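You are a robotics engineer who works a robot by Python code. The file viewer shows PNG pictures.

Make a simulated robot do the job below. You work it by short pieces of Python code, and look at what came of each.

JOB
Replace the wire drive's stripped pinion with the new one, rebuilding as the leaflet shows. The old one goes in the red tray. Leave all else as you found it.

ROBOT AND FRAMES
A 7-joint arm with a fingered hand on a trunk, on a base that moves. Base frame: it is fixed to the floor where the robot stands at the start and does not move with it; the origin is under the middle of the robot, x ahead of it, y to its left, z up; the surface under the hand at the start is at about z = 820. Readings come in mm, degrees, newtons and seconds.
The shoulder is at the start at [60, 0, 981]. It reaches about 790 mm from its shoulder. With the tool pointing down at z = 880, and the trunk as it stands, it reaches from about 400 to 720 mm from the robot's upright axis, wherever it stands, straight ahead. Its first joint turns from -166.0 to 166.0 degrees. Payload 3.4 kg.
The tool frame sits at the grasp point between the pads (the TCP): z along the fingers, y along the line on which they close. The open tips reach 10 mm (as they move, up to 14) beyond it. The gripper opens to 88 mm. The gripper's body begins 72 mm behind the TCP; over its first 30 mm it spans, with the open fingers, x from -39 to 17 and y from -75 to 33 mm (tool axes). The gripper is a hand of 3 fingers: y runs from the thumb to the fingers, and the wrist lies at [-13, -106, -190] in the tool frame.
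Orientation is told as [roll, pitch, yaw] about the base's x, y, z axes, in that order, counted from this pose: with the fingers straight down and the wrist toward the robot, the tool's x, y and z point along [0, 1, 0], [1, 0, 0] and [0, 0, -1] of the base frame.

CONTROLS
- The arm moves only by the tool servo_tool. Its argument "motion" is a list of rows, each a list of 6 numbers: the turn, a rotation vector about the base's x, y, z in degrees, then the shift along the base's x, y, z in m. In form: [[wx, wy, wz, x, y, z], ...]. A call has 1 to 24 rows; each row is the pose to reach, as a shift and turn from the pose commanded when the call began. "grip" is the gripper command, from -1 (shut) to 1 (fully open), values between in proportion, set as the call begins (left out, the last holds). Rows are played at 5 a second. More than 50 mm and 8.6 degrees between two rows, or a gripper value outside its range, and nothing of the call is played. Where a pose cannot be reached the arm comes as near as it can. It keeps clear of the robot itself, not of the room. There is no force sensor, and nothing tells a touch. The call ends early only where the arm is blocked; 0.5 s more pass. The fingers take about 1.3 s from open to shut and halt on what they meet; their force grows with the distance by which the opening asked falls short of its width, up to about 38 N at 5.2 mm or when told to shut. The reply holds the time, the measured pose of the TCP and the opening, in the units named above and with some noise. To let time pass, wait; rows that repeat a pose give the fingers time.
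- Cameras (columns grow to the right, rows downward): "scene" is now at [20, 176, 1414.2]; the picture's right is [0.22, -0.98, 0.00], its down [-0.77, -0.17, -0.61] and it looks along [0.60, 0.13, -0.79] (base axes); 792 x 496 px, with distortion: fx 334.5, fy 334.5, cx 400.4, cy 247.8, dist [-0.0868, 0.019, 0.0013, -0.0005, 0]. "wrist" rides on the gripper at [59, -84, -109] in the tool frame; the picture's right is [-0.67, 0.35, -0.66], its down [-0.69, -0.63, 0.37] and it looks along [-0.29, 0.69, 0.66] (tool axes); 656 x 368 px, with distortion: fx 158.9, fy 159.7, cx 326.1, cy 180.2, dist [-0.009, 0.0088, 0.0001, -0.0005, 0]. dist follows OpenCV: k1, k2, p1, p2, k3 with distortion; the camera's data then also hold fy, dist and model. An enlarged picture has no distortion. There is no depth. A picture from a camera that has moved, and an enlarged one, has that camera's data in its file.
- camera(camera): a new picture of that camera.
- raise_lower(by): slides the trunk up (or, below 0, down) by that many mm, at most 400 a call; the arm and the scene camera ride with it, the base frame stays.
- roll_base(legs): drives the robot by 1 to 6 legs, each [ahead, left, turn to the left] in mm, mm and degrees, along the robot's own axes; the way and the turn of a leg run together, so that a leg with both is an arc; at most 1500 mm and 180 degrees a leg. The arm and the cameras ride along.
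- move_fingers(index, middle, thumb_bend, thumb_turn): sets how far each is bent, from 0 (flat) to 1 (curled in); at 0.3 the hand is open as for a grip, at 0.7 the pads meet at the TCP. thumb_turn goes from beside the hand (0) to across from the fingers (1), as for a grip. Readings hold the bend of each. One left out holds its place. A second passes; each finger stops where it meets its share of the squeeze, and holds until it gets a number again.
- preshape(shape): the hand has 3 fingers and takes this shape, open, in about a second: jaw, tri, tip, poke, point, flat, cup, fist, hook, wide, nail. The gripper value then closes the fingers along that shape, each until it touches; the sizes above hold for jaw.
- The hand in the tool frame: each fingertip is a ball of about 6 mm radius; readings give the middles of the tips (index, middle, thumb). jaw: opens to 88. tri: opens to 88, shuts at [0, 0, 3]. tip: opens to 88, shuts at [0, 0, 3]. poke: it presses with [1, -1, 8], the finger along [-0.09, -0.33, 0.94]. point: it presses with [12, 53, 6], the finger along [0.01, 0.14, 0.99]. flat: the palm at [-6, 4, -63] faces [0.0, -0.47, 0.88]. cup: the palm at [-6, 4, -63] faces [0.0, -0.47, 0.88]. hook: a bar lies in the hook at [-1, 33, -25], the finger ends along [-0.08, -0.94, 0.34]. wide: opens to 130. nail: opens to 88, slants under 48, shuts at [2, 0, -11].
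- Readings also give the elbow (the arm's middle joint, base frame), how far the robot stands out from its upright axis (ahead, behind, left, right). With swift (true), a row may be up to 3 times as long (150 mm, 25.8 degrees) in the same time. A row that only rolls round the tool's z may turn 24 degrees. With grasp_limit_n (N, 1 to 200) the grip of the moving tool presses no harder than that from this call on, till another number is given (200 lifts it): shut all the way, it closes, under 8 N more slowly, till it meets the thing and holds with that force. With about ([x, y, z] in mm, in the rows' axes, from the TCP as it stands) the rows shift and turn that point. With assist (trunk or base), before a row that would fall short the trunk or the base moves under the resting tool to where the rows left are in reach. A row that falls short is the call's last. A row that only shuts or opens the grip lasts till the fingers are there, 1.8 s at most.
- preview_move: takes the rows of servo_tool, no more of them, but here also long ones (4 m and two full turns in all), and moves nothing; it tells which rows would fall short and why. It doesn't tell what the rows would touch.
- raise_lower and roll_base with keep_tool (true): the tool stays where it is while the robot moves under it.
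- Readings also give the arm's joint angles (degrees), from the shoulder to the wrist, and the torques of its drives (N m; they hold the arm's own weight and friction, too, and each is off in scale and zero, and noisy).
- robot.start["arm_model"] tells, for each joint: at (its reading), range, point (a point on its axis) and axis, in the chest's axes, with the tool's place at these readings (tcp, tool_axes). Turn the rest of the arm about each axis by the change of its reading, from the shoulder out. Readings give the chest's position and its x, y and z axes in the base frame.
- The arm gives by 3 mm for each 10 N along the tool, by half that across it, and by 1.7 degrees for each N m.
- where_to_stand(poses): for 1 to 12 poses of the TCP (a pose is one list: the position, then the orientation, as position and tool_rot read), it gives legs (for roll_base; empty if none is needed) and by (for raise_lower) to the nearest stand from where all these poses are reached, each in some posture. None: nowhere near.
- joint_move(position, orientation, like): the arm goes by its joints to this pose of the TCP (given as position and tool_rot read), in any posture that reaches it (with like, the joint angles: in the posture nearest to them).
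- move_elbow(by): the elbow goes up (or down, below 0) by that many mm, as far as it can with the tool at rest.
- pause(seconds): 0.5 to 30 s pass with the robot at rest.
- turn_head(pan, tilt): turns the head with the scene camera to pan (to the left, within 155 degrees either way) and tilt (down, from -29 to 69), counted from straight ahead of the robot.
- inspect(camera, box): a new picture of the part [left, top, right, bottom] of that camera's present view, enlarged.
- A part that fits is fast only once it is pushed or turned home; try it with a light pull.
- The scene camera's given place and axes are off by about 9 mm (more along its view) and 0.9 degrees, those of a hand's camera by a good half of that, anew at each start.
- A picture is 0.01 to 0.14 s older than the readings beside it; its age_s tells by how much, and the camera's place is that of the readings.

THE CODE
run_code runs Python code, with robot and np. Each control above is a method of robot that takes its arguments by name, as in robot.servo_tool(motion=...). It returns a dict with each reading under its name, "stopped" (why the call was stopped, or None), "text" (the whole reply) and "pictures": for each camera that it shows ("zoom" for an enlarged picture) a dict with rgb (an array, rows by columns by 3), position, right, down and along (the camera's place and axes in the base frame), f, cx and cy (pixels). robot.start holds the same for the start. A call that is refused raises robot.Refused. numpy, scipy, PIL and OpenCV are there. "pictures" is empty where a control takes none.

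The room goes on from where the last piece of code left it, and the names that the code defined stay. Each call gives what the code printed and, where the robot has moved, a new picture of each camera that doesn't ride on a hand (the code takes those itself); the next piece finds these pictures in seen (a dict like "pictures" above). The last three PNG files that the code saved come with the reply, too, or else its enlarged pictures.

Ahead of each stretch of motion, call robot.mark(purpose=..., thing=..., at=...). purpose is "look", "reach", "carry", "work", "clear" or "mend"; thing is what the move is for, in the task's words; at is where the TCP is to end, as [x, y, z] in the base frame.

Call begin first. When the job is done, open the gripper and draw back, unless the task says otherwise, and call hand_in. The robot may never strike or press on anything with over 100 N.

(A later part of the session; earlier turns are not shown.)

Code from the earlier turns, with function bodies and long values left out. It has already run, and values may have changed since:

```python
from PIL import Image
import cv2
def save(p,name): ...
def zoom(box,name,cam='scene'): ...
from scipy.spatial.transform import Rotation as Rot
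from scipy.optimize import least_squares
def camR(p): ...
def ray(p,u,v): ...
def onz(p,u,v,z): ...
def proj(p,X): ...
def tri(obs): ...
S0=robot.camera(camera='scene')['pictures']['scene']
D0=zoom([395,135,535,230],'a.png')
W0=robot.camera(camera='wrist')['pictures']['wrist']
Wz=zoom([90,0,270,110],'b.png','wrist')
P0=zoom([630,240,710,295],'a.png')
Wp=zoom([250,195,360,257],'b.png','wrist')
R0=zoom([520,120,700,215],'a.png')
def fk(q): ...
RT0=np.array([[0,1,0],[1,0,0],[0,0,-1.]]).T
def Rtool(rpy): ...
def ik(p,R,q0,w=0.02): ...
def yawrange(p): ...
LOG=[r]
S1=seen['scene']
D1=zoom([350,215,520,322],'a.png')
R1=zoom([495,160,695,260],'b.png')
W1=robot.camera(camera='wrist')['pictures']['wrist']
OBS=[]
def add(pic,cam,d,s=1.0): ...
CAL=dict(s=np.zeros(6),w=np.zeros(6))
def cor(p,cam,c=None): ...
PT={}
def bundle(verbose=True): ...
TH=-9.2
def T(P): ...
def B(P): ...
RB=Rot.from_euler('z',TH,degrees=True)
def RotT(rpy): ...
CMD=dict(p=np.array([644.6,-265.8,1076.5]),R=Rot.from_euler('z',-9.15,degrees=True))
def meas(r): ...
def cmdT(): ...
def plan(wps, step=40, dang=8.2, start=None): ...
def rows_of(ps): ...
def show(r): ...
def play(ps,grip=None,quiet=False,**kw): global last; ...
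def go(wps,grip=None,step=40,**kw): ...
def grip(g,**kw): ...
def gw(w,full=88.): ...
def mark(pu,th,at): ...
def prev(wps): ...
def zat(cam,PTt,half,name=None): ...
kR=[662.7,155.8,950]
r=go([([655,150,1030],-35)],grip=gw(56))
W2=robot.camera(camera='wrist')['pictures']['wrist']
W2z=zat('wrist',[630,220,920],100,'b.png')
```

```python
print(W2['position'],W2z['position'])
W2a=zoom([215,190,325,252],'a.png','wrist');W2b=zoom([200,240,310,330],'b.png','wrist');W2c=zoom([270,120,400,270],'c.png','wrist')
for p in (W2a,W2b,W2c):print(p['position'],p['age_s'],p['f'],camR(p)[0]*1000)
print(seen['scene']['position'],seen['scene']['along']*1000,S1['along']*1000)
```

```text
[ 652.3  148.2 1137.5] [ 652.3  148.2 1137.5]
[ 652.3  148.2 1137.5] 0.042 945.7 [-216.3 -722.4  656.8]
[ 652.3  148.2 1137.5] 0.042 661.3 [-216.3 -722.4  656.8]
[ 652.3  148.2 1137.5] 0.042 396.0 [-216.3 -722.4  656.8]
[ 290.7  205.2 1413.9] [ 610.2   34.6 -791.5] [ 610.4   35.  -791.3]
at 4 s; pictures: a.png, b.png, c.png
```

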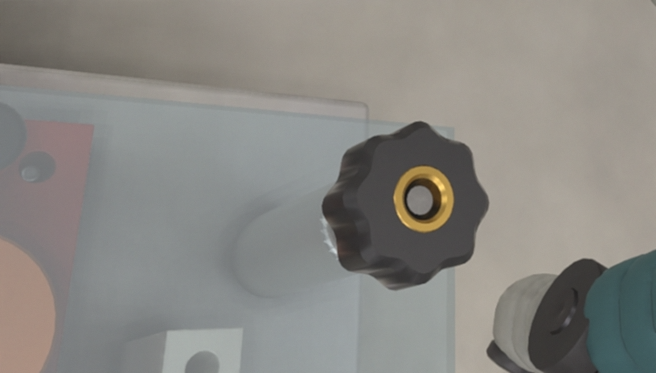

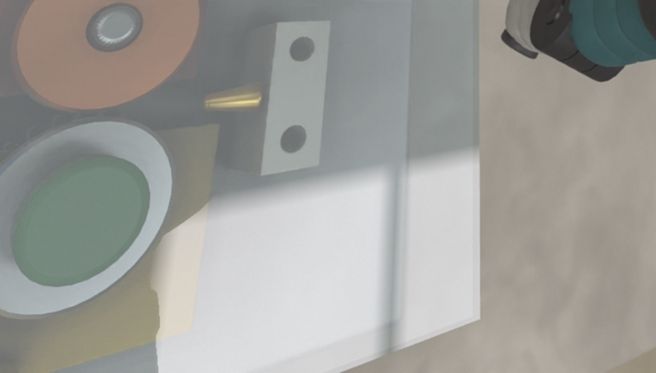

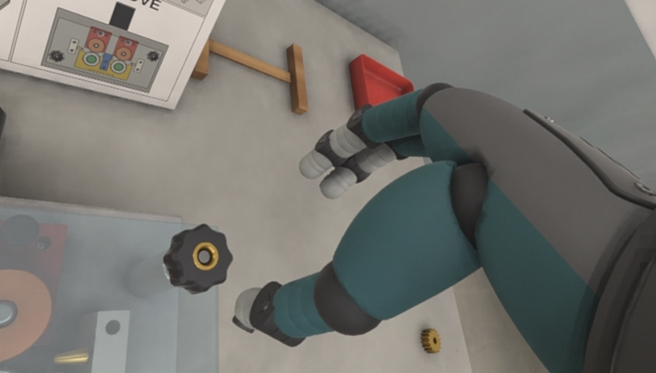

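```python
add(W2a,'w',dict(knobR=(424,198.5),covBR=(454,127)))
add(W2b,'w',dict(wh2=(301.5,48.5),wh1=(293,138.5),covFR=(480,319),opinR=(113,25),yelFR=(192,330)))
add(W2z,'w',dict(bl2=(104,319)))
add(W2c,'w',dict(newp=(432,340),r3=(297,112),r4=(301,44),tBR=(398,50)),1.5)
add(D0,'s',dict(covBR=(706,145)))
bundle()
def tcp_of(p): # TCP (table frame) from the wrist camera's given place
    Rc=camR(p);Rt=Rc.T@CAMT;return T(np.array(p['position'])-Rt@CAMP),(RB.inv()*Rot.from_matrix(Rt@RT0.T)).as_euler('xyz',degrees=True)
CAMT=camR(W0)@RT0;CAMP=np.array([59,-83.6,-109.4])
print(CAMT*100,camR(W2)@Rtool([0,0,-44.1])*100)
print(tcp_of(W0),tcp_of(W1),tcp_of(W2))
```

```text
rms 0.8378514798973014 {'s': array([ 3.63,  4.89, -4.9 , -0.6 ,  0.51, -0.21]), 'w': array([-4.77, -3.04, -4.18,  0.14,  0.08,  0.1 ])}
bl1 [620.29 170.82 911.56] [585.   267.79 911.56]
bl2 [638.44 167.32 912.61] [603.48 267.24 912.61]
capL [636.12 201.73 927.51] [595.68 300.84 927.51]
capR [627.42 135.15 924.27] [597.74 233.73 924.27]
covBL [735.4  282.08 934.49] [680.84 396.03 934.49]
covBR [693.61  28.81 934.14] [680.08 139.34 934.14]
covFL [612.75 300.77 934.89] [556.78 394.86 934.89]
covFR [571.92  48.23 932.43] [556.86 139.05 932.43]
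knobL [632.34 278.39 956.6 ] [579.69 375.91 956.6 ]
knobR [675.03  52.17 956.36] [658.01 159.43 956.36]
newp [ 544.19 -326.81  822.14] [ 589.44 -235.6   822.14]
opinL [678.47 195.17 912.63] [638.53 301.14 912.63]
opinR [668.64 128.36 910.82] [639.51 233.61 910.82]
r1 [878.85 -34.97 824.07] [873.14 105.99 824.07]
r3 [ 848.1  -170.71  828.05] [864.49 -32.92 828.05]
r4 [ 953.37 -207.81  824.59] [974.33 -52.71 824.59]
r5 [ 857.55 -193.31  820.97] [877.43 -53.72 820.97]
tBR [1030.56 -504.7   810.46] [1098.   -333.44  810.46]
wh1 [628.54  86.22 908.31] [606.67 185.6  908.31]
wh2 [651.99  82.4  908.43] [630.43 185.58 908.43]
wl1 [655.86 248.33 908.6 ] [607.72 350.   908.6 ]
wl2 [679.45 244.22 908.73] [631.66 349.71 908.73]
yelFL [607.71 238.96 897.08] [561.69 333.05 897.08]
yelFR [589.29 108.46 891.79] [564.37 201.28 891.79]
[[-66.99  34.72 -65.63]
 [-68.52 -62.97  36.63]
 [-28.6   69.5   65.98]] [[-66.93  34.74 -65.68]
 [-68.57 -62.9   36.61]
 [-28.6   69.55  65.92]]
(array([ 476.23, -157.59, 1076.67]), array([0. , 0. , 9.2])) (array([ 679.33, -159.62, 1076.85]), array([0.02, 0.01, 0.07])) (array([ 655.09,  154.29, 1028.16]), array([ -0.04,  -0.03, -34.86]))
at 4 s; pictures: none, as the robot has not moved
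```

```python
def toolpose(pw):
    Rt=camR(pw).T@CAMT;U,_,Vt=np.linalg.svd(Rt);Rt=U@Vt;return np.array(pw['position'])-Rt@CAMP,Rt
def tipsB(pw,r=None):
    p,Rt=toolpose(pw);return p+np.array((r or last)['fingertips'])@Rt.T
def draw(p,cam,pts=(),circles=(),balls=(),lines=(),name='a.png',sc=1.5):
    c=cor(p,cam);im=cv2.resize(p['rgb'],None,fx=sc,fy=sc,interpolation=cv2.INTER_CUBIC).copy()
    f=lambda uv:np.round(((np.array(uv)+.5)*sc-.5)*16).astype(np.int32)
    for P in pts:
        u=f(proj(c,B(np.array(P,float)))[0]);cv2.circle(im,tuple(map(int,u)),32,(255,0,255),-1,cv2.LINE_AA,4)
    for P,rad in circles:
        t=np.linspace(0,2*np.pi,60);X=np.array(P,float)+np.c_[rad*np.cos(t),rad*np.sin(t),0*t]
        cv2.polylines(im,[f(proj(c,B(X)))],True,(0,255,255),1,cv2.LINE_AA,4)
    for P in balls:
        d=P-c['position'];d/=np.linalg.norm(d);e1=np.cross(d,[0,0.3,1]);e1/=np.linalg.norm(e1);e2=np.cross(d,e1);t=np.linspace(0,2*np.pi,40)
        cv2.polylines(im,[f(proj(c,P+6*(np.outer(np.cos(t),e1)+np.outer(np.sin(t),e2))))],True,(255,0,0),1,cv2.LINE_AA,4)
    for L in lines: cv2.polylines(im,[f(proj(c,B(np.array(L,float))))],False,(0,255,0),1,cv2.LINE_AA,4)
    Image.fromarray(im).save(name)
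W2d=zoom([285,165,395,265],'c.png','wrist')
draw(W2d,'w',balls=tipsB(W2d),sc=2)
```

```text
at 4 s; pictures: c.png, a.png
```

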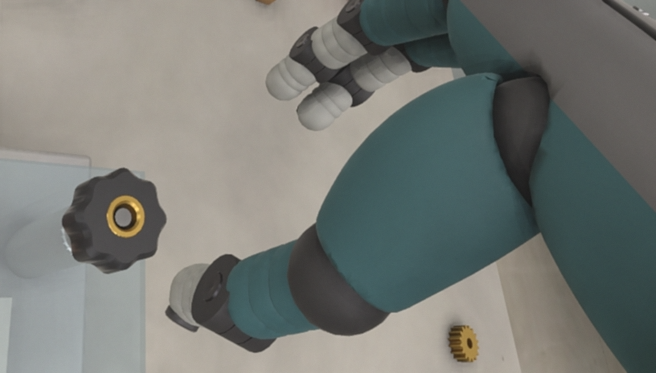

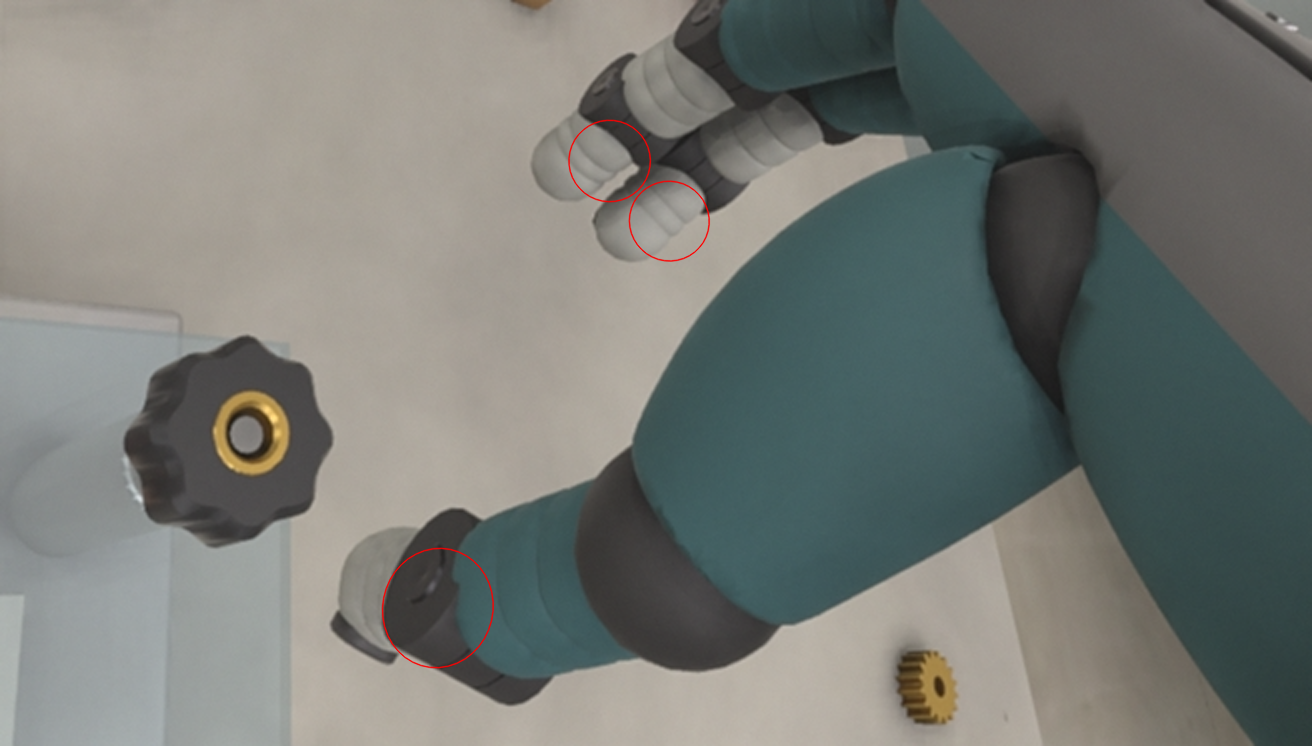

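```python
OBS[:]=[o for o in OBS if not(o[1] is W2c and o[0] in('r3','r4','tBR'))]
KN=[] # (X_base,pic,cam,u,v,sigma)
tp=tipsB(W2d)
for X,uv in zip(tp,[(284,81),(316,112),(197,292)]):KN.append((X,W2d,'w',*uv,2.0))
def bundle(verbose=True,showres=2.5):
    names=sorted({o[0] for o in OBS if sum(1 for k in OBS if k[0]==o[0])>1})
    for n in names:
        if n not in PT: PT[n]=tri([(cor(o[1],o[2]),o[3],o[4]) for o in OBS if o[0]==n])[0]
    pics={};[pics.setdefault(id(o[1]),(o[1],o[2],[]))[2].append(o) for o in OBS if o[0] in names]
    def res(x,pr=False):
        c=dict(s=x[:6],w=x[6:12]);P=x[12:].reshape(-1,3);out=[]
        for p,cam,os_ in pics.values():
            e=proj(cor(p,cam,c[cam]),[P[names.index(o[0])] for o in os_])-np.array([o[3:5] for o in os_])
            if pr:[print('  res',cam,p['position'],o[0],ee) for o,ee in zip(os_,e) if np.linalg.norm(ee)>showres]
            out.append((e/np.array([[o[5]] for o in os_])).ravel())
        for X,p,cam,u,v,s in KN:
            e=proj(cor(p,cam,c[cam]),X)[0]-[u,v];out.append(e/s)
            if pr:print('  kn',cam,e)
        out.append(x[:12]/np.array([5,5,7,.6,.6,.6,3,3,4,.35,.35,.35]))
        return np.concatenate(out)
    s=least_squares(res,np.r_[CAL['s'],CAL['w'],np.concatenate([PT[n] for n in names])],loss='soft_l1')
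    CAL['s'],CAL['w']=s.x[:6],s.x[6:12];res(s.x,True)
    for n,P in zip(names,s.x[12:].reshape(-1,3)): PT[n]=P
    print('rms',np.sqrt(np.mean(s.fun**2)),CAL)
    if verbose:
        for n in names: print(n,T(PT[n]))
bundle()
```

```text
res s [  20.   176.  1414.2] yelFR [-5.43  0.11]
  res w [ 361.3 -172.7 1186.1] covFR [-3.34 -2.37]
  kn w [1.59 0.63]
  kn w [-1.36 -1.42]
  kn w [0.48 0.81]
rms 0.7946249416063677 {'s': array([  3.55,   1.4 , -14.24,  -0.52,   0.6 ,  -0.14]), 'w': array([  0.77,  -3.18, -11.4 ,  -0.07,   0.13,   0.2 ])}
bl1 [581.97 268.03 919.72]
bl2 [600.4  267.54 920.84]
capL [592.68 301.16 935.62]
capR [594.79 233.94 932.44]
covBL [678.   396.69 942.35]
covBR [677.68 139.58 942.04]
covFL [553.56 395.26 943.08]
covFR [554.13 139.01 940.54]
knobL [576.62 376.33 964.74]
knobR [655.43 159.67 964.39]
newp [ 588.94 -237.07  828.53]
opinL [635.63 301.54 920.62]
opinR [636.63 234.   918.91]
r1 [870.88 106.53 831.55]
r3 [877.47 -37.14 825.19]
r4 [971.16 -51.84 832.39]
r5 [875.08 -53.29 828.73]
tBR [1095.28 -332.41  818.23]
wh1 [603.92 185.76 916.31]
wh2 [627.72 185.81 916.42]
wl1 [604.65 350.42 916.65]
wl2 [628.66 350.19 916.71]
yelFL [558.48 333.34 905.26]
yelFR [561.52 201.37 899.75]
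at 4 s; pictures: none, as the robot has not moved
```

```python
r=go([([656.5,159,1000],-104),([656.5,159,997],-109),([656.5,159,996],-110)])
W3=robot.camera(camera='wrist')['pictures']['wrist'];save(W3,'a.png');print(tcp_of(W3))
W3a=zat('wrist',[656,159,960],55,'b.png');W3b=zat('wrist',[600,165,925],70,'c.png')
```

```text
t7.1 pos [659.09 159.43 996.8 ] rpy [   0.1    0.  -109.7] | d [2.59 0.43 0.8 ] | w 56.3 q [8.7, 26.0, 47.1, 81.6, -39.0, 112.0, 146.1] stop None
(array([658.93, 159.68, 996.17]), array([   0.09,   -0.06, -109.66]))
at 7 s; pictures: scene, a.png, b.png, c.png
```

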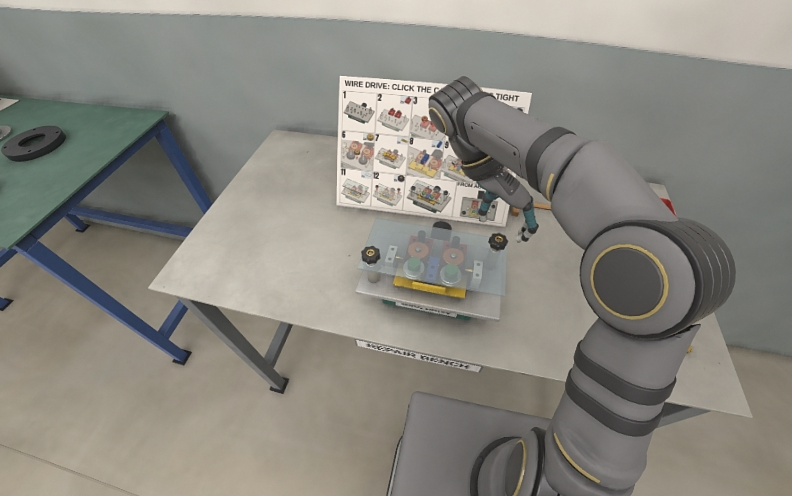

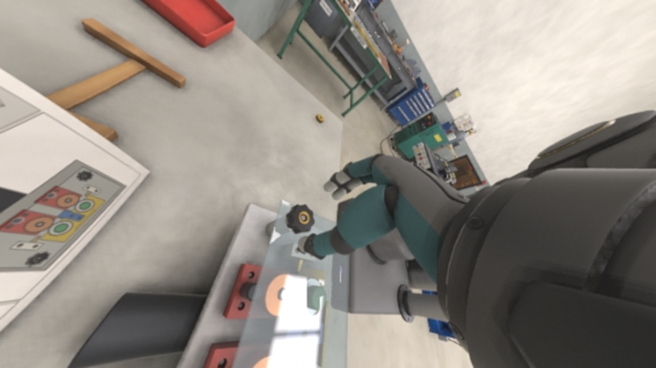

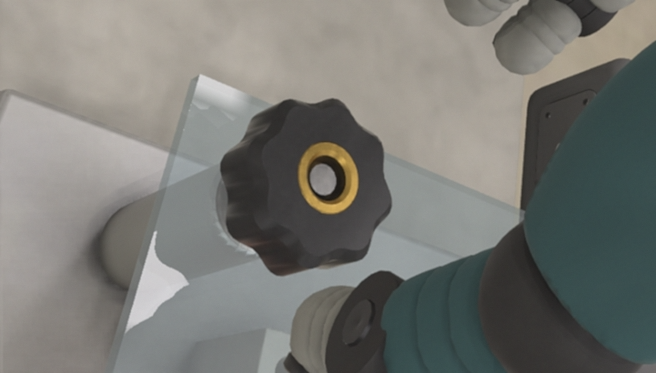

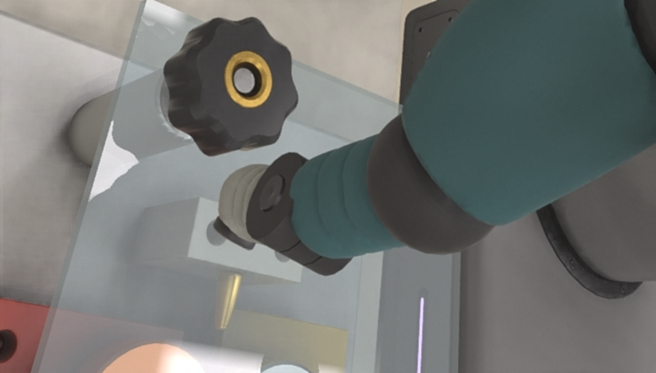

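```python
W3c=zoom([265,87,375,149],'a.png','wrist')
S3=zoom([440,185,572,268],'b.png')
W3d=zoom([60,0,260,150],'c.png','wrist')
print(proj(cor(S3,'s'),tipsB(W3)))
```

```text
[[481.72 289.12]
 [466.17 320.35]
 [256.67 209.39]]
at 7 s; pictures: a.png, b.png, c.png
```

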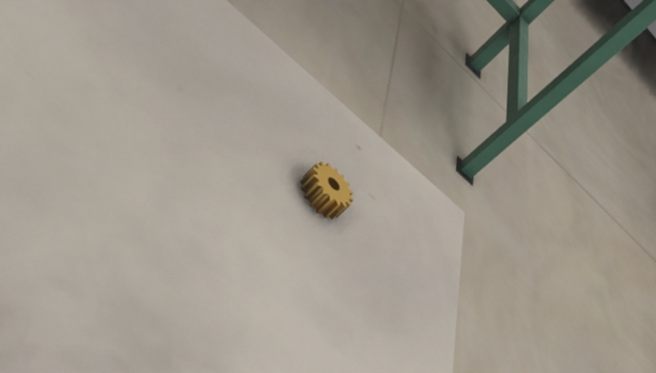

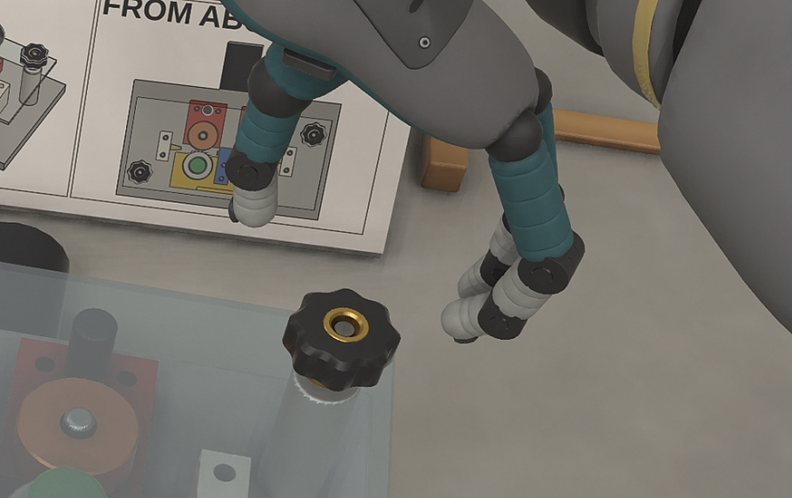

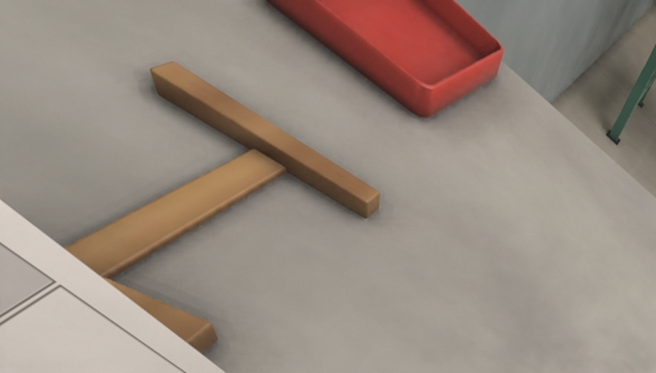

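```python
add(W3a,'w',dict(knobR=(328.3,178),covBR=(199,74)));add(W3c,'w',dict(newp=(334,184)))
add(S3,'s',dict(knobR=(346,324),wh2=(225,472)))
add(W3d,'w',dict(r3=(367,203),r5=(379,194),r4=(171,61)),2)
tp=tipsB(W3)
KN.append((tp[1],S3,'s',461,319,2.0));KN.append((tp[2],S3,'s',256,209,2.0))
OBS[:]=[o for o in OBS if not(o[0]=='yelFR' and o[1] is W2b)]
bundle()
```

```text
res s [  20.   176.  1414.2] yelFR [-4.76 -0.17]
  res w [ 361.3 -172.7 1186.1] covFR [-4.32 -2.3 ]
  res s [  20.   176.  1414.2] r3 [ 0.54 -3.26]
  res w [ 652.3  148.2 1137.5] newp [3.69 0.87]
  kn w [1.15 0.56]
  kn w [-1.16 -0.82]
  kn w [-3.65  7.43]
  kn s [ 0.14 -2.42]
  kn s [-5.46 -4.38]
rms 0.9410210541678834 {'s': array([ 4.19,  2.62, -9.6 , -0.51,  0.38, -0.02]), 'w': array([ 1.4 , -3.57, -7.25,  0.12,  0.28,  0.3 ])}
bl1 [583.32 265.32 916.95]
bl2 [601.4  264.92 918.39]
capL [593.98 298.41 932.73]
capR [596.22 231.38 929.72]
covBL [678.82 393.52 939.41]
covBR [678.87 137.   939.55]
covFL [555.08 392.33 939.67]
covFR [555.29 136.59 938.45]
knobL [578.   373.51 961.42]
knobR [656.89 156.94 961.69]
newp [ 587.93 -237.42  830.18]
opinL [636.71 298.68 917.92]
opinR [637.74 231.34 916.33]
r1 [870.66 103.77 830.62]
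r3 [866.81 -35.95 834.05]
r4 [968.03 -53.29 833.52]
r5 [868.16 -53.13 833.08]
tBR [1094.81 -334.31  818.88]
wh1 [605.01 183.19 914.05]
wh2 [628.81 183.16 914.2 ]
wl1 [605.92 347.44 913.66]
wl2 [629.8  347.17 913.82]
yelFL [559.97 330.42 902.22]
yelFR [562.72 198.52 897.68]
at 7 s; pictures: none, as the robot has not moved
```

```python
KN[:]=[(k[0],k[1],k[2],k[3],k[4],(8 if i in(2,4) else k[5])) for i,k in enumerate(KN)]
r=go([([655,156,965],-110,16),([655,156,957.5],-110,5)])
W4=zat('wrist',[657,157,960],55,'a.png');print(tcp_of(W4))
S4=zoom([440,195,572,278],'b.png')
```

```text
t8.3 pos [656.98 154.93 959.8 ] rpy [   0.1    0.  -109.7] | d [ 1.98 -1.07  2.3 ] | w 56.3 q [9.5, 26.4, 45.8, 87.9, -38.6, 105.8, 148.5] stop None
(array([656.83, 152.98, 959.09]), array([   0.13,   -0.1 , -109.61]))
at 8 s; pictures: scene, a.png, b.png
```

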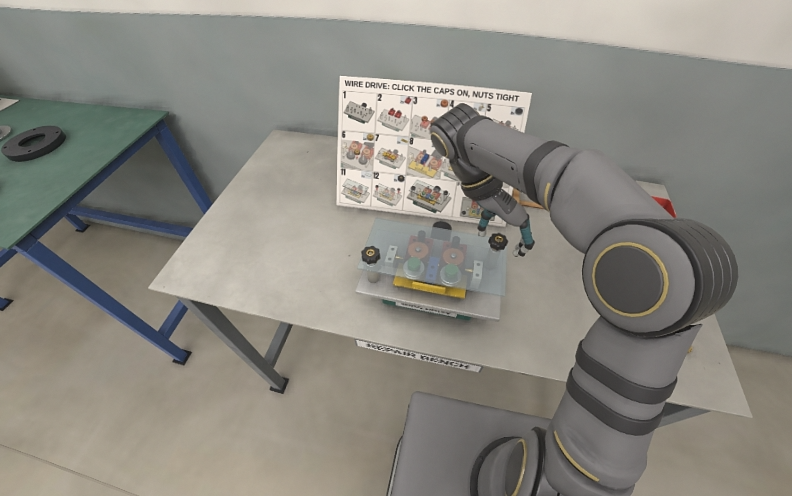

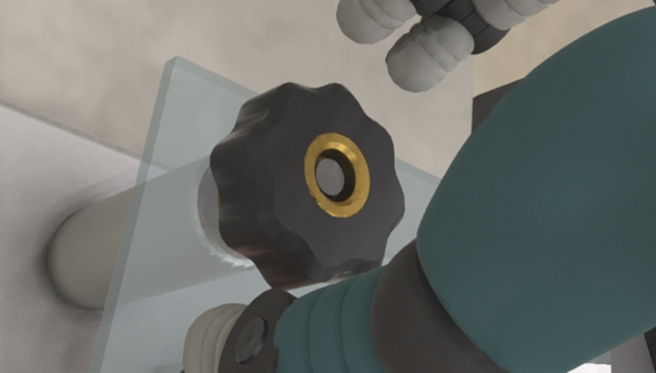

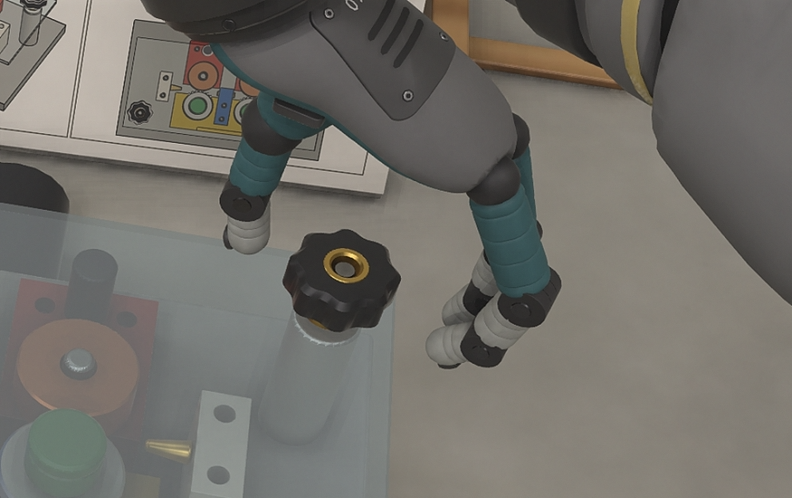

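```python
print(proj(cor(W4,'w'),[PT['knobR'],PT['covBR']]),'obs (337,174),(177,56)')
print(proj(cor(S4,'s'),[PT['knobR'],*tipsB(W4)]),'obs (346,265), (459,313),(444,346),(249,236)')
print(S4['position'],S3['position'],W4['position'])
for r in LOG: 
    p,Rq,_=fk(r['joint angles']);C=np.array(r['chest axes']).T
    print(T(C@p+r['chest position']),T(r['position']),r['chest position'],r['robot x, y, heading'])
```

```text
[[334.09 183.53]
 [171.1   62.09]] obs (337,174),(177,56)
[[345.48 265.43]
 [465.78 314.16]
 [450.71 345.21]
 [249.54 234.24]] obs (346,265), (459,313),(444,346),(249,236)
[ 291.3  205.  1414.3] [ 291.3  205.  1414.3] [ 764.7   91.1 1068.5]
[ 679.52 -160.48 1078.5 ] [ 678.21 -158.81 1076.5 ] [242.0, 33.6, 982.1] [242.4, 34.1, -9.3]
[ 656.82  153.65 1029.67] [ 655.24  154.45 1028.3 ] [242.8, 34.7, 981.7] [242.2, 34.1, -9.3]
[659.26 158.97 997.54] [659.09 159.43 996.8 ] [243.2, 34.5, 982.2] [242.2, 34.1, -9.2]
[657.64 153.72 960.42] [656.98 154.93 959.8 ] [243.2, 34.5, 982.2] [242.2, 34.1, -9.2]
at 8 s; pictures: none, as the robot has not moved
```

```python
def sweep(p0,y0,y1,dz=0,rate=16):
    n=int(np.ceil(abs(y1-y0)/rate))+2;w=np.ones(n);w[[0,-1]]=.35;w[[1,-2]]=.7;s=np.cumsum(w)/w.sum()
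    return [(B(np.array(p0,float)+[0,0,dz*f]),RotT(y0+(y1-y0)*f)) for f in s]
print(robot.preview_move(motion=rows_of(sweep([656.3,157.5,956],-110,160)))['text'])
go([([656.3,157.5,956],-110)])
r=grip(-1)
W5=zat('wrist',[657,157,960],55,'a.png');S5=zoom([440,195,572,278],'b.png')
```

```text
would fall short: row 13, 14, 15, 16, 17, 18, 19 (row 13: joint 6, 7 at its end (1 is at the shoulder); short by 1.0 mm and 109.0 degrees; another posture of the arm reaches the last pose; with assist the robot looks for a place from which the rows are in reach)
fingertips at the last pose, as now bent (base frame): [[642.0, 62.0, 953.0], [649.0, 74.0, 953.0], [704.0, 33.0, 953.0]]
t8.8 pos [659.31 154.9  957.2 ] rpy [   0.1    0.  -109.7] | d [ 3.01 -2.6   1.2 ] | w 56.3 q [9.1, 27.0, 45.6, 87.5, -38.8, 105.8, 148.7] stop None
t11.0 pos [659.02 155.47 956.6 ] rpy [   0.2   -0.1 -109.5] | d [ 2.72 -2.03  0.6 ] | w 18.5 q [9.0, 27.1, 45.6, 87.4, -38.9, 105.7, 148.8] stop None
 tips [[5.2, 16.0, 4.1], [-9.9, 16.8, 3.2], [0.6, -18.1, 2.2]] bend [0.61, 0.6, 0.59, 1.0]
at 11 s; pictures: scene, a.png, b.png
```

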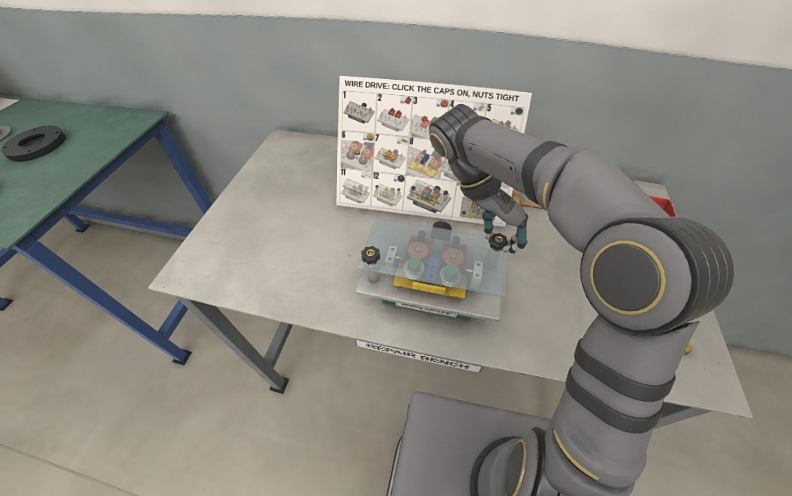

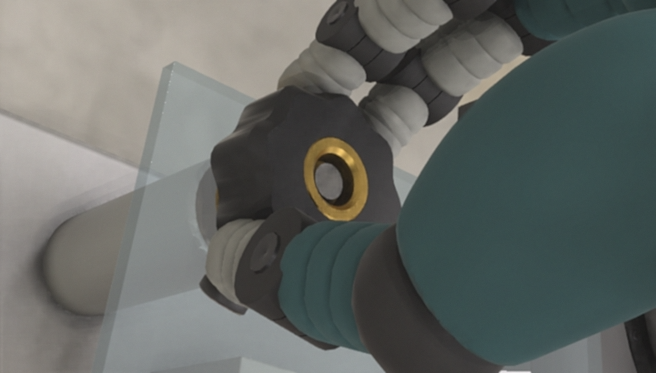

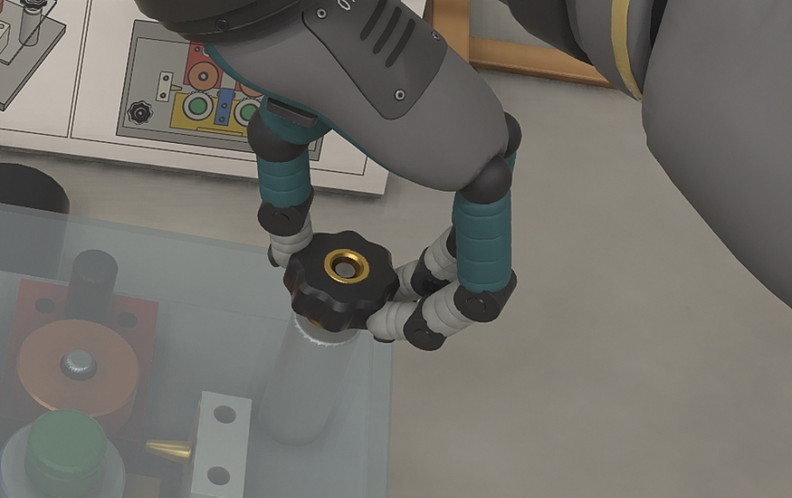

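```python
p0=cmdT()[0]
for y1,rate in[(70,16),(90,16),(110,12),(130,12),(160,24)]:
    print(y1,rate,robot.preview_move(motion=rows_of(sweep(p0,-110,y1,rate=rate)))['text'].split('\n')[0])
q=np.array(last['joint angles']);C=np.array(last['chest axes']).T;cp=np.array(last['chest position'])
for y in range(-110,181,20):
    q,e=ik(C.T@(B(p0)-cp),C.T@RotT(y).as_matrix()@RT0,q);print(y,q,round(e,1),T(C@fk(q)[2][3]+cp))
```

```text
70 16 every row is in reach
90 16 would fall short: row 13, 14, 15 (row 13: joint 6, 7 at its end (1 is at the shoulder); short by 2.0 mm and 115.0 degrees; another posture of the arm reaches the last pose; with assist the robot looks for a place from which the rows are in reach)
110 12 would fall short: row 17, 18, 19, 20, 21 (row 17: joint 6, 7 at its end (1 is at the shoulder); short by 2.0 mm and 113.0 degrees; another posture of the arm reaches the last pose; with assist the robot looks for a place from which the rows are in reach)
130 12 would fall short: row 17, 18, 19, 20, 21, 22 (row 17: joint 6, 7 at its end (1 is at the shoulder); short by 1.0 mm and 108.0 degrees; another posture of the arm reaches the last pose; with assist the robot looks for a place from which the rows are in reach)
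160 24 would fall short: row 10, 11, 12, 13, 14 (row 10: joint 6, 7 at its end (1 is at the shoulder); short by 2.0 mm and 96.0 degrees; another posture of the arm reaches the last pose; with assist the robot looks for a place from which the rows are in reach)
-110 [  9.11  26.64  45.77  88.1  -38.19 105.62 149.39] 0.0 [ 435.57   76.   1203.08]
-90 [ 13.06  19.32  49.46  97.48 -43.01  95.51 133.66] 0.0 [ 405.58   74.76 1219.43]
-70 [ 17.86   9.26  51.3  107.06 -43.61  81.12 116.28] 0.0 [ 363.52   79.71 1234.64]
-50 [ 19.25  -2.51  47.28 115.93 -39.03  63.29  95.53] 0.0 [ 314.77   93.43 1242.27]
-30 [ 15.67 -11.17  37.86 123.13 -31.06  46.42  71.01] 0.0 [ 277.94  100.23 1241.82]
-10 [  7.37 -14.86  23.84 127.7  -18.55  33.91  40.09] 0.0 [ 260.87   91.91 1240.86]
10 [ -5.58 -14.81   5.3  128.85   1.33  28.87   0.27] 0.0 [ 261.61   73.37 1241.62]
30 [-14.25 -12.17  -9.18 126.37  23.83  33.8  -41.4 ] 0.0 [ 275.51   62.81 1242.83]
50 [-14.95  -6.44 -15.16 120.72  37.19  46.5  -72.03] 0.0 [ 301.18   65.79 1243.6 ]
70 [-12.92   1.21 -16.51 112.79  41.57  61.39 -92.6 ] 0.0 [ 334.9    72.62 1240.75]
90 [ -10.8     9.22  -15.46  103.55   40.95   75.4  -108.06] 0.0 [ 370.06   78.52 1232.82]
110 [  -9.53   16.68  -13.19   93.94   37.3    87.62 -121.24] 0.0 [ 401.84   83.55 1220.92]
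130 [  -9.46   23.11  -10.41   84.87   31.44   97.9  -133.79] 0.0 [ 427.73   89.39 1207.3 ]
150 [ -10.55   28.12   -7.5    77.35   23.65  106.06 -146.86] 0.0 [ 446.23   97.17 1194.66]
170 [ -12.54   31.22   -4.58   72.5    14.07  111.55 -161.09] 0.0 [ 456.15  106.58 1185.98]
at 11 s; pictures: scene
```

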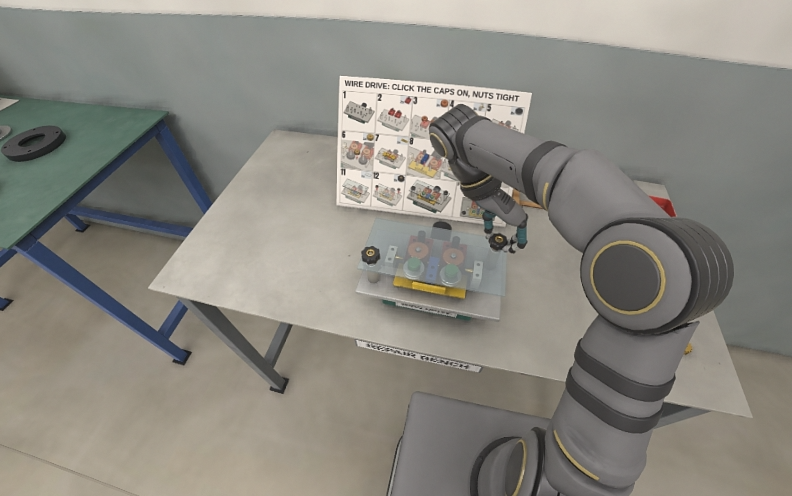

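```python
def rows_of(ps):
    out=[];pv=np.zeros(3)
    for p,R in ps:
        rv=np.degrees((R*CMD['R'].inv()).as_rotvec());n=np.linalg.norm(rv)
        if n>1e-6:
            alt=rv-360*rv/n
            if np.linalg.norm(alt-pv)<np.linalg.norm(rv-pv): rv=alt
        pv=rv;out.append([*map(float,rv),*map(float,(p-CMD['p'])/1000)])
    return out
ps=sweep(p0,-110,150,rate=15)
t=robot.preview_move(motion=rows_of(ps))['text'];print(t)
if t.startswith('every'):
    mark('work','right nut',p0)
    r=play(ps);print(r['fingertips'],r['joint torques'])
    W6=zat('wrist',[657,157,960],55,'a.png');S6=zoom([440,195,572,278],'b.png');print(tcp_of(W6))
```

```text
every row is in reach
fingertips at the last pose, as now bent (base frame): [[659.0, 56.0, 953.0], [667.0, 68.0, 953.0], [687.0, 37.0, 954.0]]
t15.4 pos [655.56 153.08 958.4 ] rpy [  0.   -0.2 149.7] | d [-0.74 -4.42  2.4 ] | w 18.3 q [-11.0, 28.5, -8.8, 76.9, 24.1, 106.7, -147.3] stop None
[[6.0, 14.8, 2.3], [-8.9, 18.2, 2.6], [-0.6, -18.0, 1.8]] [-2.38, -8.81, 2.02, -6.28, 1.58, -1.67, -0.32]
(array([655.04, 153.12, 956.61]), array([ -0.  ,  -0.16, 149.87]))
at 15 s; pictures: scene, a.png, b.png
```

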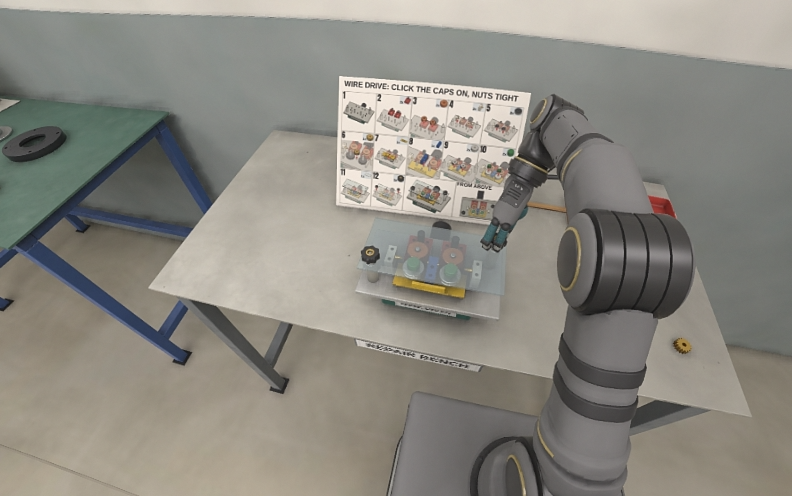

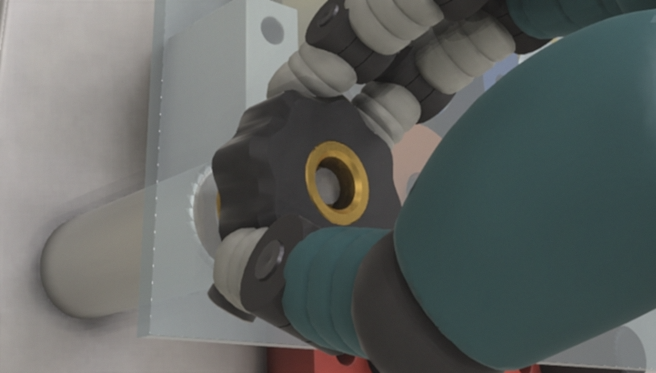

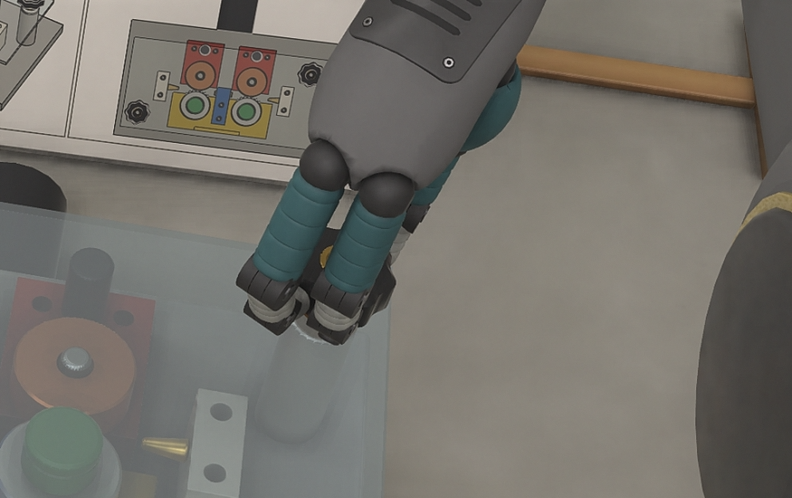

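```python
def stroke(pc,ya,yb,dz=0,open_w=48,rate=15,back=True,**kw):
    # release at yb, swing back to ya, grip, turn to yb
    if back:
        pn=cmdT()[0]
        ps=[(CMD['p'],CMD['R'])]+sweep(pc,yb,ya,rate=22)
        play(ps,grip=gw(open_w))
    r=play([(CMD['p'],CMD['R'])],grip=-1,**kw);print(r['fingertips'])
    ps=sweep(pc,ya,yb,rate=rate)
    if dz: ps.append((B(np.array(pc,float)+[0,0,dz]),RotT(yb)))
    r=play(ps);print(r['fingertips'],r['joint torques'])
    return r
r=stroke([656,159,958],-110,150,dz=3)
W7=zat('wrist',[657,157,960],55,'a.png');S7=zoom([440,195,572,278],'b.png');print(tcp_of(W7))
```

```text
t20.1 pos [657.22 157.81 959.4 ] rpy [   0.2   -0.1 -110.1] | d [ 1.22 -1.19  1.4 ] | w 47.8 q [8.3, 27.0, 45.4, 87.0, -38.4, 106.4, 149.5] stop None
t21.7 pos [657.78 157.49 959.  ] rpy [   0.2   -0.1 -110. ] | d [ 1.78 -1.51  1.  ] | w 23.4 q [8.3, 27.1, 45.4, 87.0, -38.5, 106.3, 149.4] stop None
[[4.3, 19.9, 3.0], [-9.2, 17.7, 3.0], [0.9, -17.7, 1.6]]
t26.2 pos [657.14 153.34 960.4 ] rpy [ -0.5  -0.1 149.9] | d [ 1.14 -5.66 -0.6 ] | w 18.8 q [-10.3, 28.2, -7.8, 76.7, 24.0, 106.6, -147.2] stop None
[[2.5, 18.6, 3.0], [-10.9, 15.9, 3.5], [1.8, -17.2, 1.7]] [-3.07, -10.22, 3.13, -6.56, 2.13, -0.66, -0.21]
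(array([657.87, 153.85, 957.93]), array([ -0.4 ,  -0.02, 149.97]))
at 26 s; pictures: scene, a.png, b.png
```

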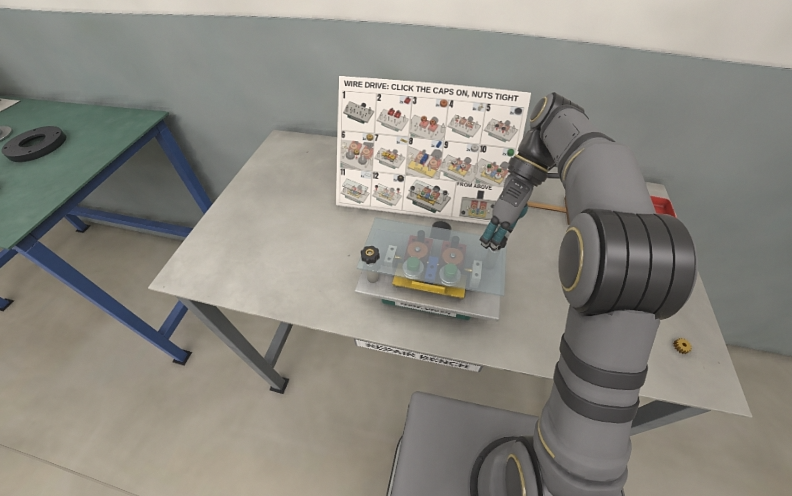

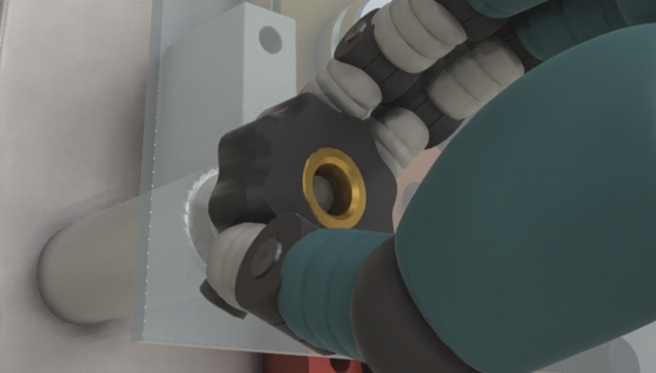

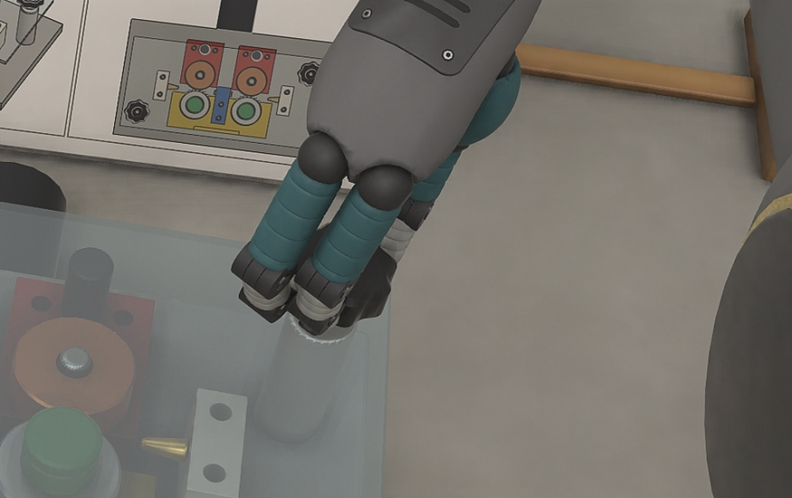

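```python
def toolx(y): return np.array([-np.sin(np.radians(y)),np.cos(np.radians(y)),0])
def tooly(y): return np.array([np.cos(np.radians(y)),np.sin(np.radians(y)),0])
def sweep(p0,y0,y1,dz=0,rate=16,off=0):
    n=int(np.ceil(abs(y1-y0)/rate))+2;w=np.ones(n);w[[0,-1]]=.35;w[[1,-2]]=.7;s=np.cumsum(w)/w.sum()
    return [(B(np.array(p0,float)+[0,0,dz*f]+off*toolx(y0+(y1-y0)*f)),RotT(y0+(y1-y0)*f)) for f in s]
K=np.array([655.5,158,959.])
try:
    play([(CMD['p'],CMD['R'])]+sweep(K,150,-110,rate=22,off=2.3),grip=gw(48))
except robot.Refused as e: print('refused',e)
S8=zoom([440,195,572,278],'b.png');W8=zat('wrist',[657,157,960],55,'a.png')
```

```text
t30.8 pos [659.85 156.61 958.6 ] rpy [  -0.1    0.  -109.9] | d [ 2.19 -0.6  -0.4 ] | w 47.8 q [12.1, 28.7, 50.4, 87.0, -40.4, 107.3, 150.2] stop None
at 31 s; pictures: scene, b.png, a.png
```

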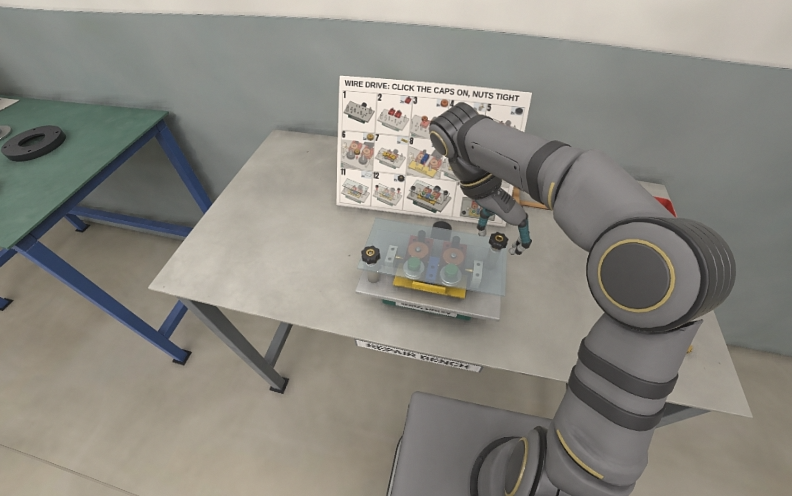

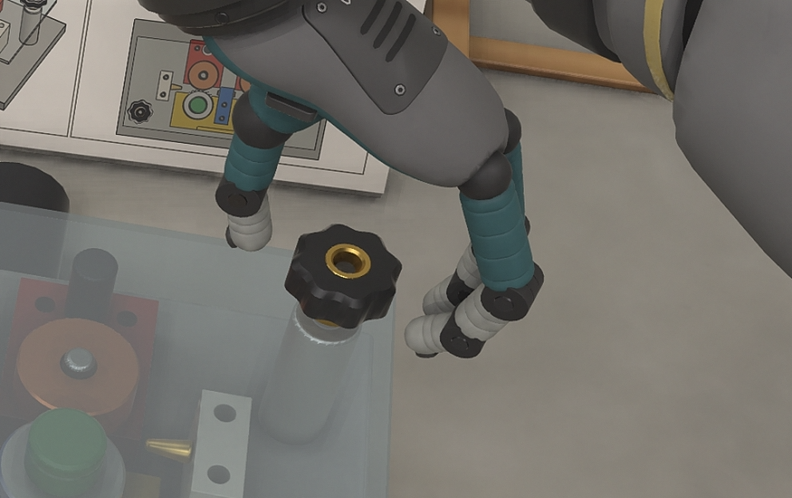

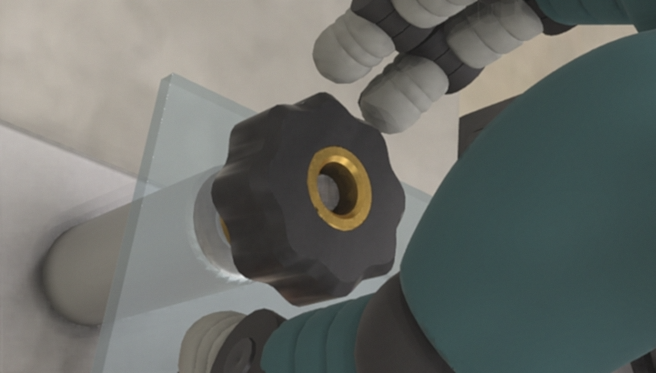

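```python
def height(p,cam,uv,xy):
    o,d=ray(cor(p,cam),*uv);o=T(o);d=T(d);s=np.dot(np.array(xy)-o[:2],d[:2])/np.dot(d[:2],d[:2]);return o+s*d
print(height(S4,'s',(346,265),[656.9,156.9]),height(S8,'s',(348,260),[656.9,156.9]))
def turn(K,ya,yb,dz=1.3,pull=0,rate=15,off=2.3,**kw):
    r=play([(CMD['p'],CMD['R'])],grip=-1,**kw);print(r['fingertips'])
    ps=sweep(K,ya,yb,dz=dz,rate=rate,off=off)
    if pull: ps.append((ps[-1][0]+[0,0,pull],ps[-1][1]))
    r=play(ps);print(r['fingertips'],r['joint torques']);return r
r=turn(K,-110,150,pull=3)
W9=zat('wrist',[657,157,960],55,'a.png');S9=zoom([440,195,572,278],'b.png');print(tcp_of(W9))
```

```text
[656.89 156.84 961.93] [656.88 156.81 964.02]
t32.7 pos [658.33 155.96 959.  ] rpy [  -0.1   -0.1 -109.8] | d [ 0.67 -1.25  0.  ] | w 17.8 q [12.1, 28.7, 50.4, 87.1, -40.4, 107.3, 150.2] stop None
[[6.2, 17.0, 2.8], [-9.6, 17.5, 2.4], [-1.8, -18.0, 3.3]]
t37.3 pos [658.34 157.79 959.4 ] rpy [ -0.2   0.  150.2] | d [ 3.99  1.78 -3.9 ] | w 16.5 q [-9.9, 28.1, -6.7, 76.5, 23.5, 106.8, -146.5] stop None
[[4.6, 16.7, 3.3], [-9.9, 14.1, 3.1], [3.0, -18.4, 3.2]] [0.87, -14.05, -0.75, -6.64, 0.09, 2.12, 0.24]
(array([657.47, 157.83, 959.82]), array([ -0.04,   0.07, 150.12]))
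at 37 s; pictures: scene, a.png, b.png
```

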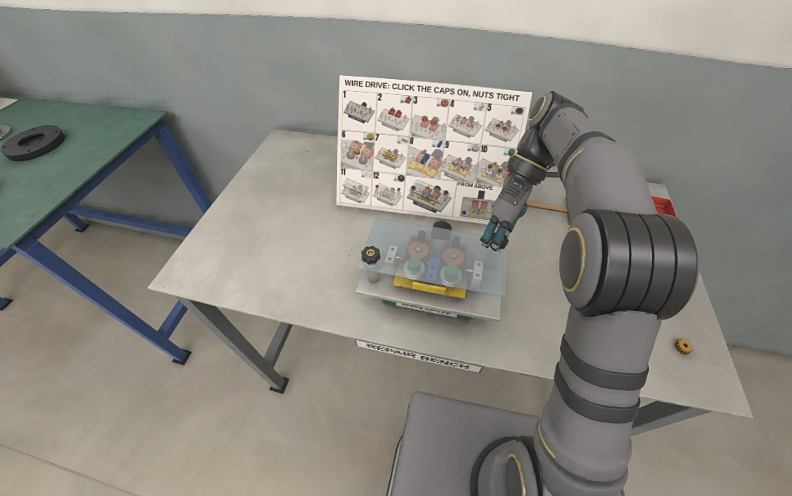

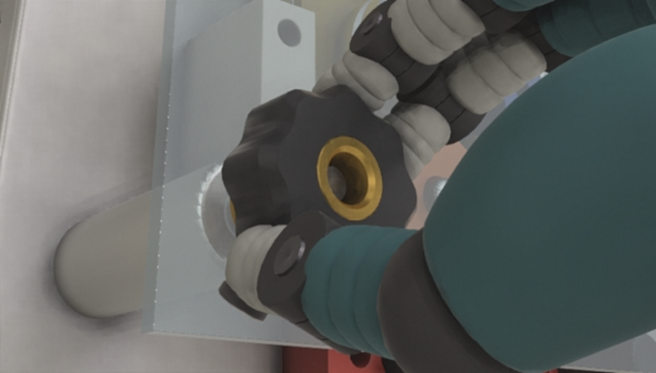

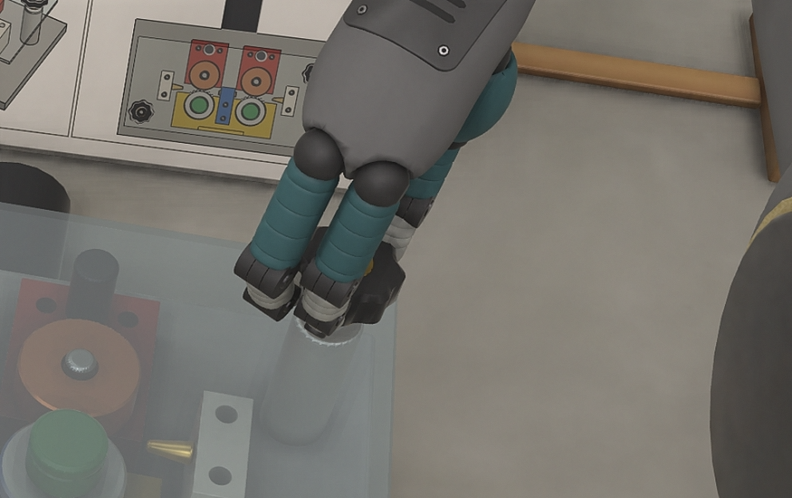

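```python
def back(K,ya,yb,w=48,off=2.3,lift=0):
    return play([(CMD['p'],CMD['R'])]+sweep(K,yb,ya,rate=22,off=off),grip=gw(w))
K=np.array([655.5,158,962.])
back(K,-110,150)
S10=zoom([440,195,572,278],'c.png')
r=turn(K,-110,150,pull=2.5)
W11=zat('wrist',[657,157,960],55,'a.png');print(tcp_of(W11))
```

```text
t42.0 pos [659.28 157.63 961.1 ] rpy [   0.    -0.1 -110.1] | d [ 1.62  0.42 -0.9 ] | w 48.5 q [10.2, 27.8, 47.8, 86.2, -39.5, 107.4, 149.2] stop None
t43.7 pos [660.18 156.46 962.1 ] rpy [   0.     0.  -109.8] | d [ 2.52 -0.75  0.1 ] | w 20.8 q [10.3, 27.8, 47.8, 86.3, -39.6, 107.3, 149.0] stop None
[[5.1, 16.2, 2.3], [-9.7, 17.4, 2.5], [0.9, -17.9, 1.9]]
t48.3 pos [655.61 154.   964.  ] rpy [ -0.2   0.2 149.9] | d [ 1.26 -2.01 -1.8 ] | w 19.4 q [-11.2, 27.6, -9.0, 76.8, 24.1, 107.2, -147.1] stop None
[[5.6, 14.3, 3.0], [-7.6, 16.7, 2.8], [1.6, -17.5, 1.8]] [-1.25, -11.98, 1.11, -6.24, 1.05, 0.85, 0.04]
(array([655.78, 154.91, 963.06]), array([ -0.14,   0.19, 149.9 ]))
at 48 s; pictures: scene, c.png, a.png
```

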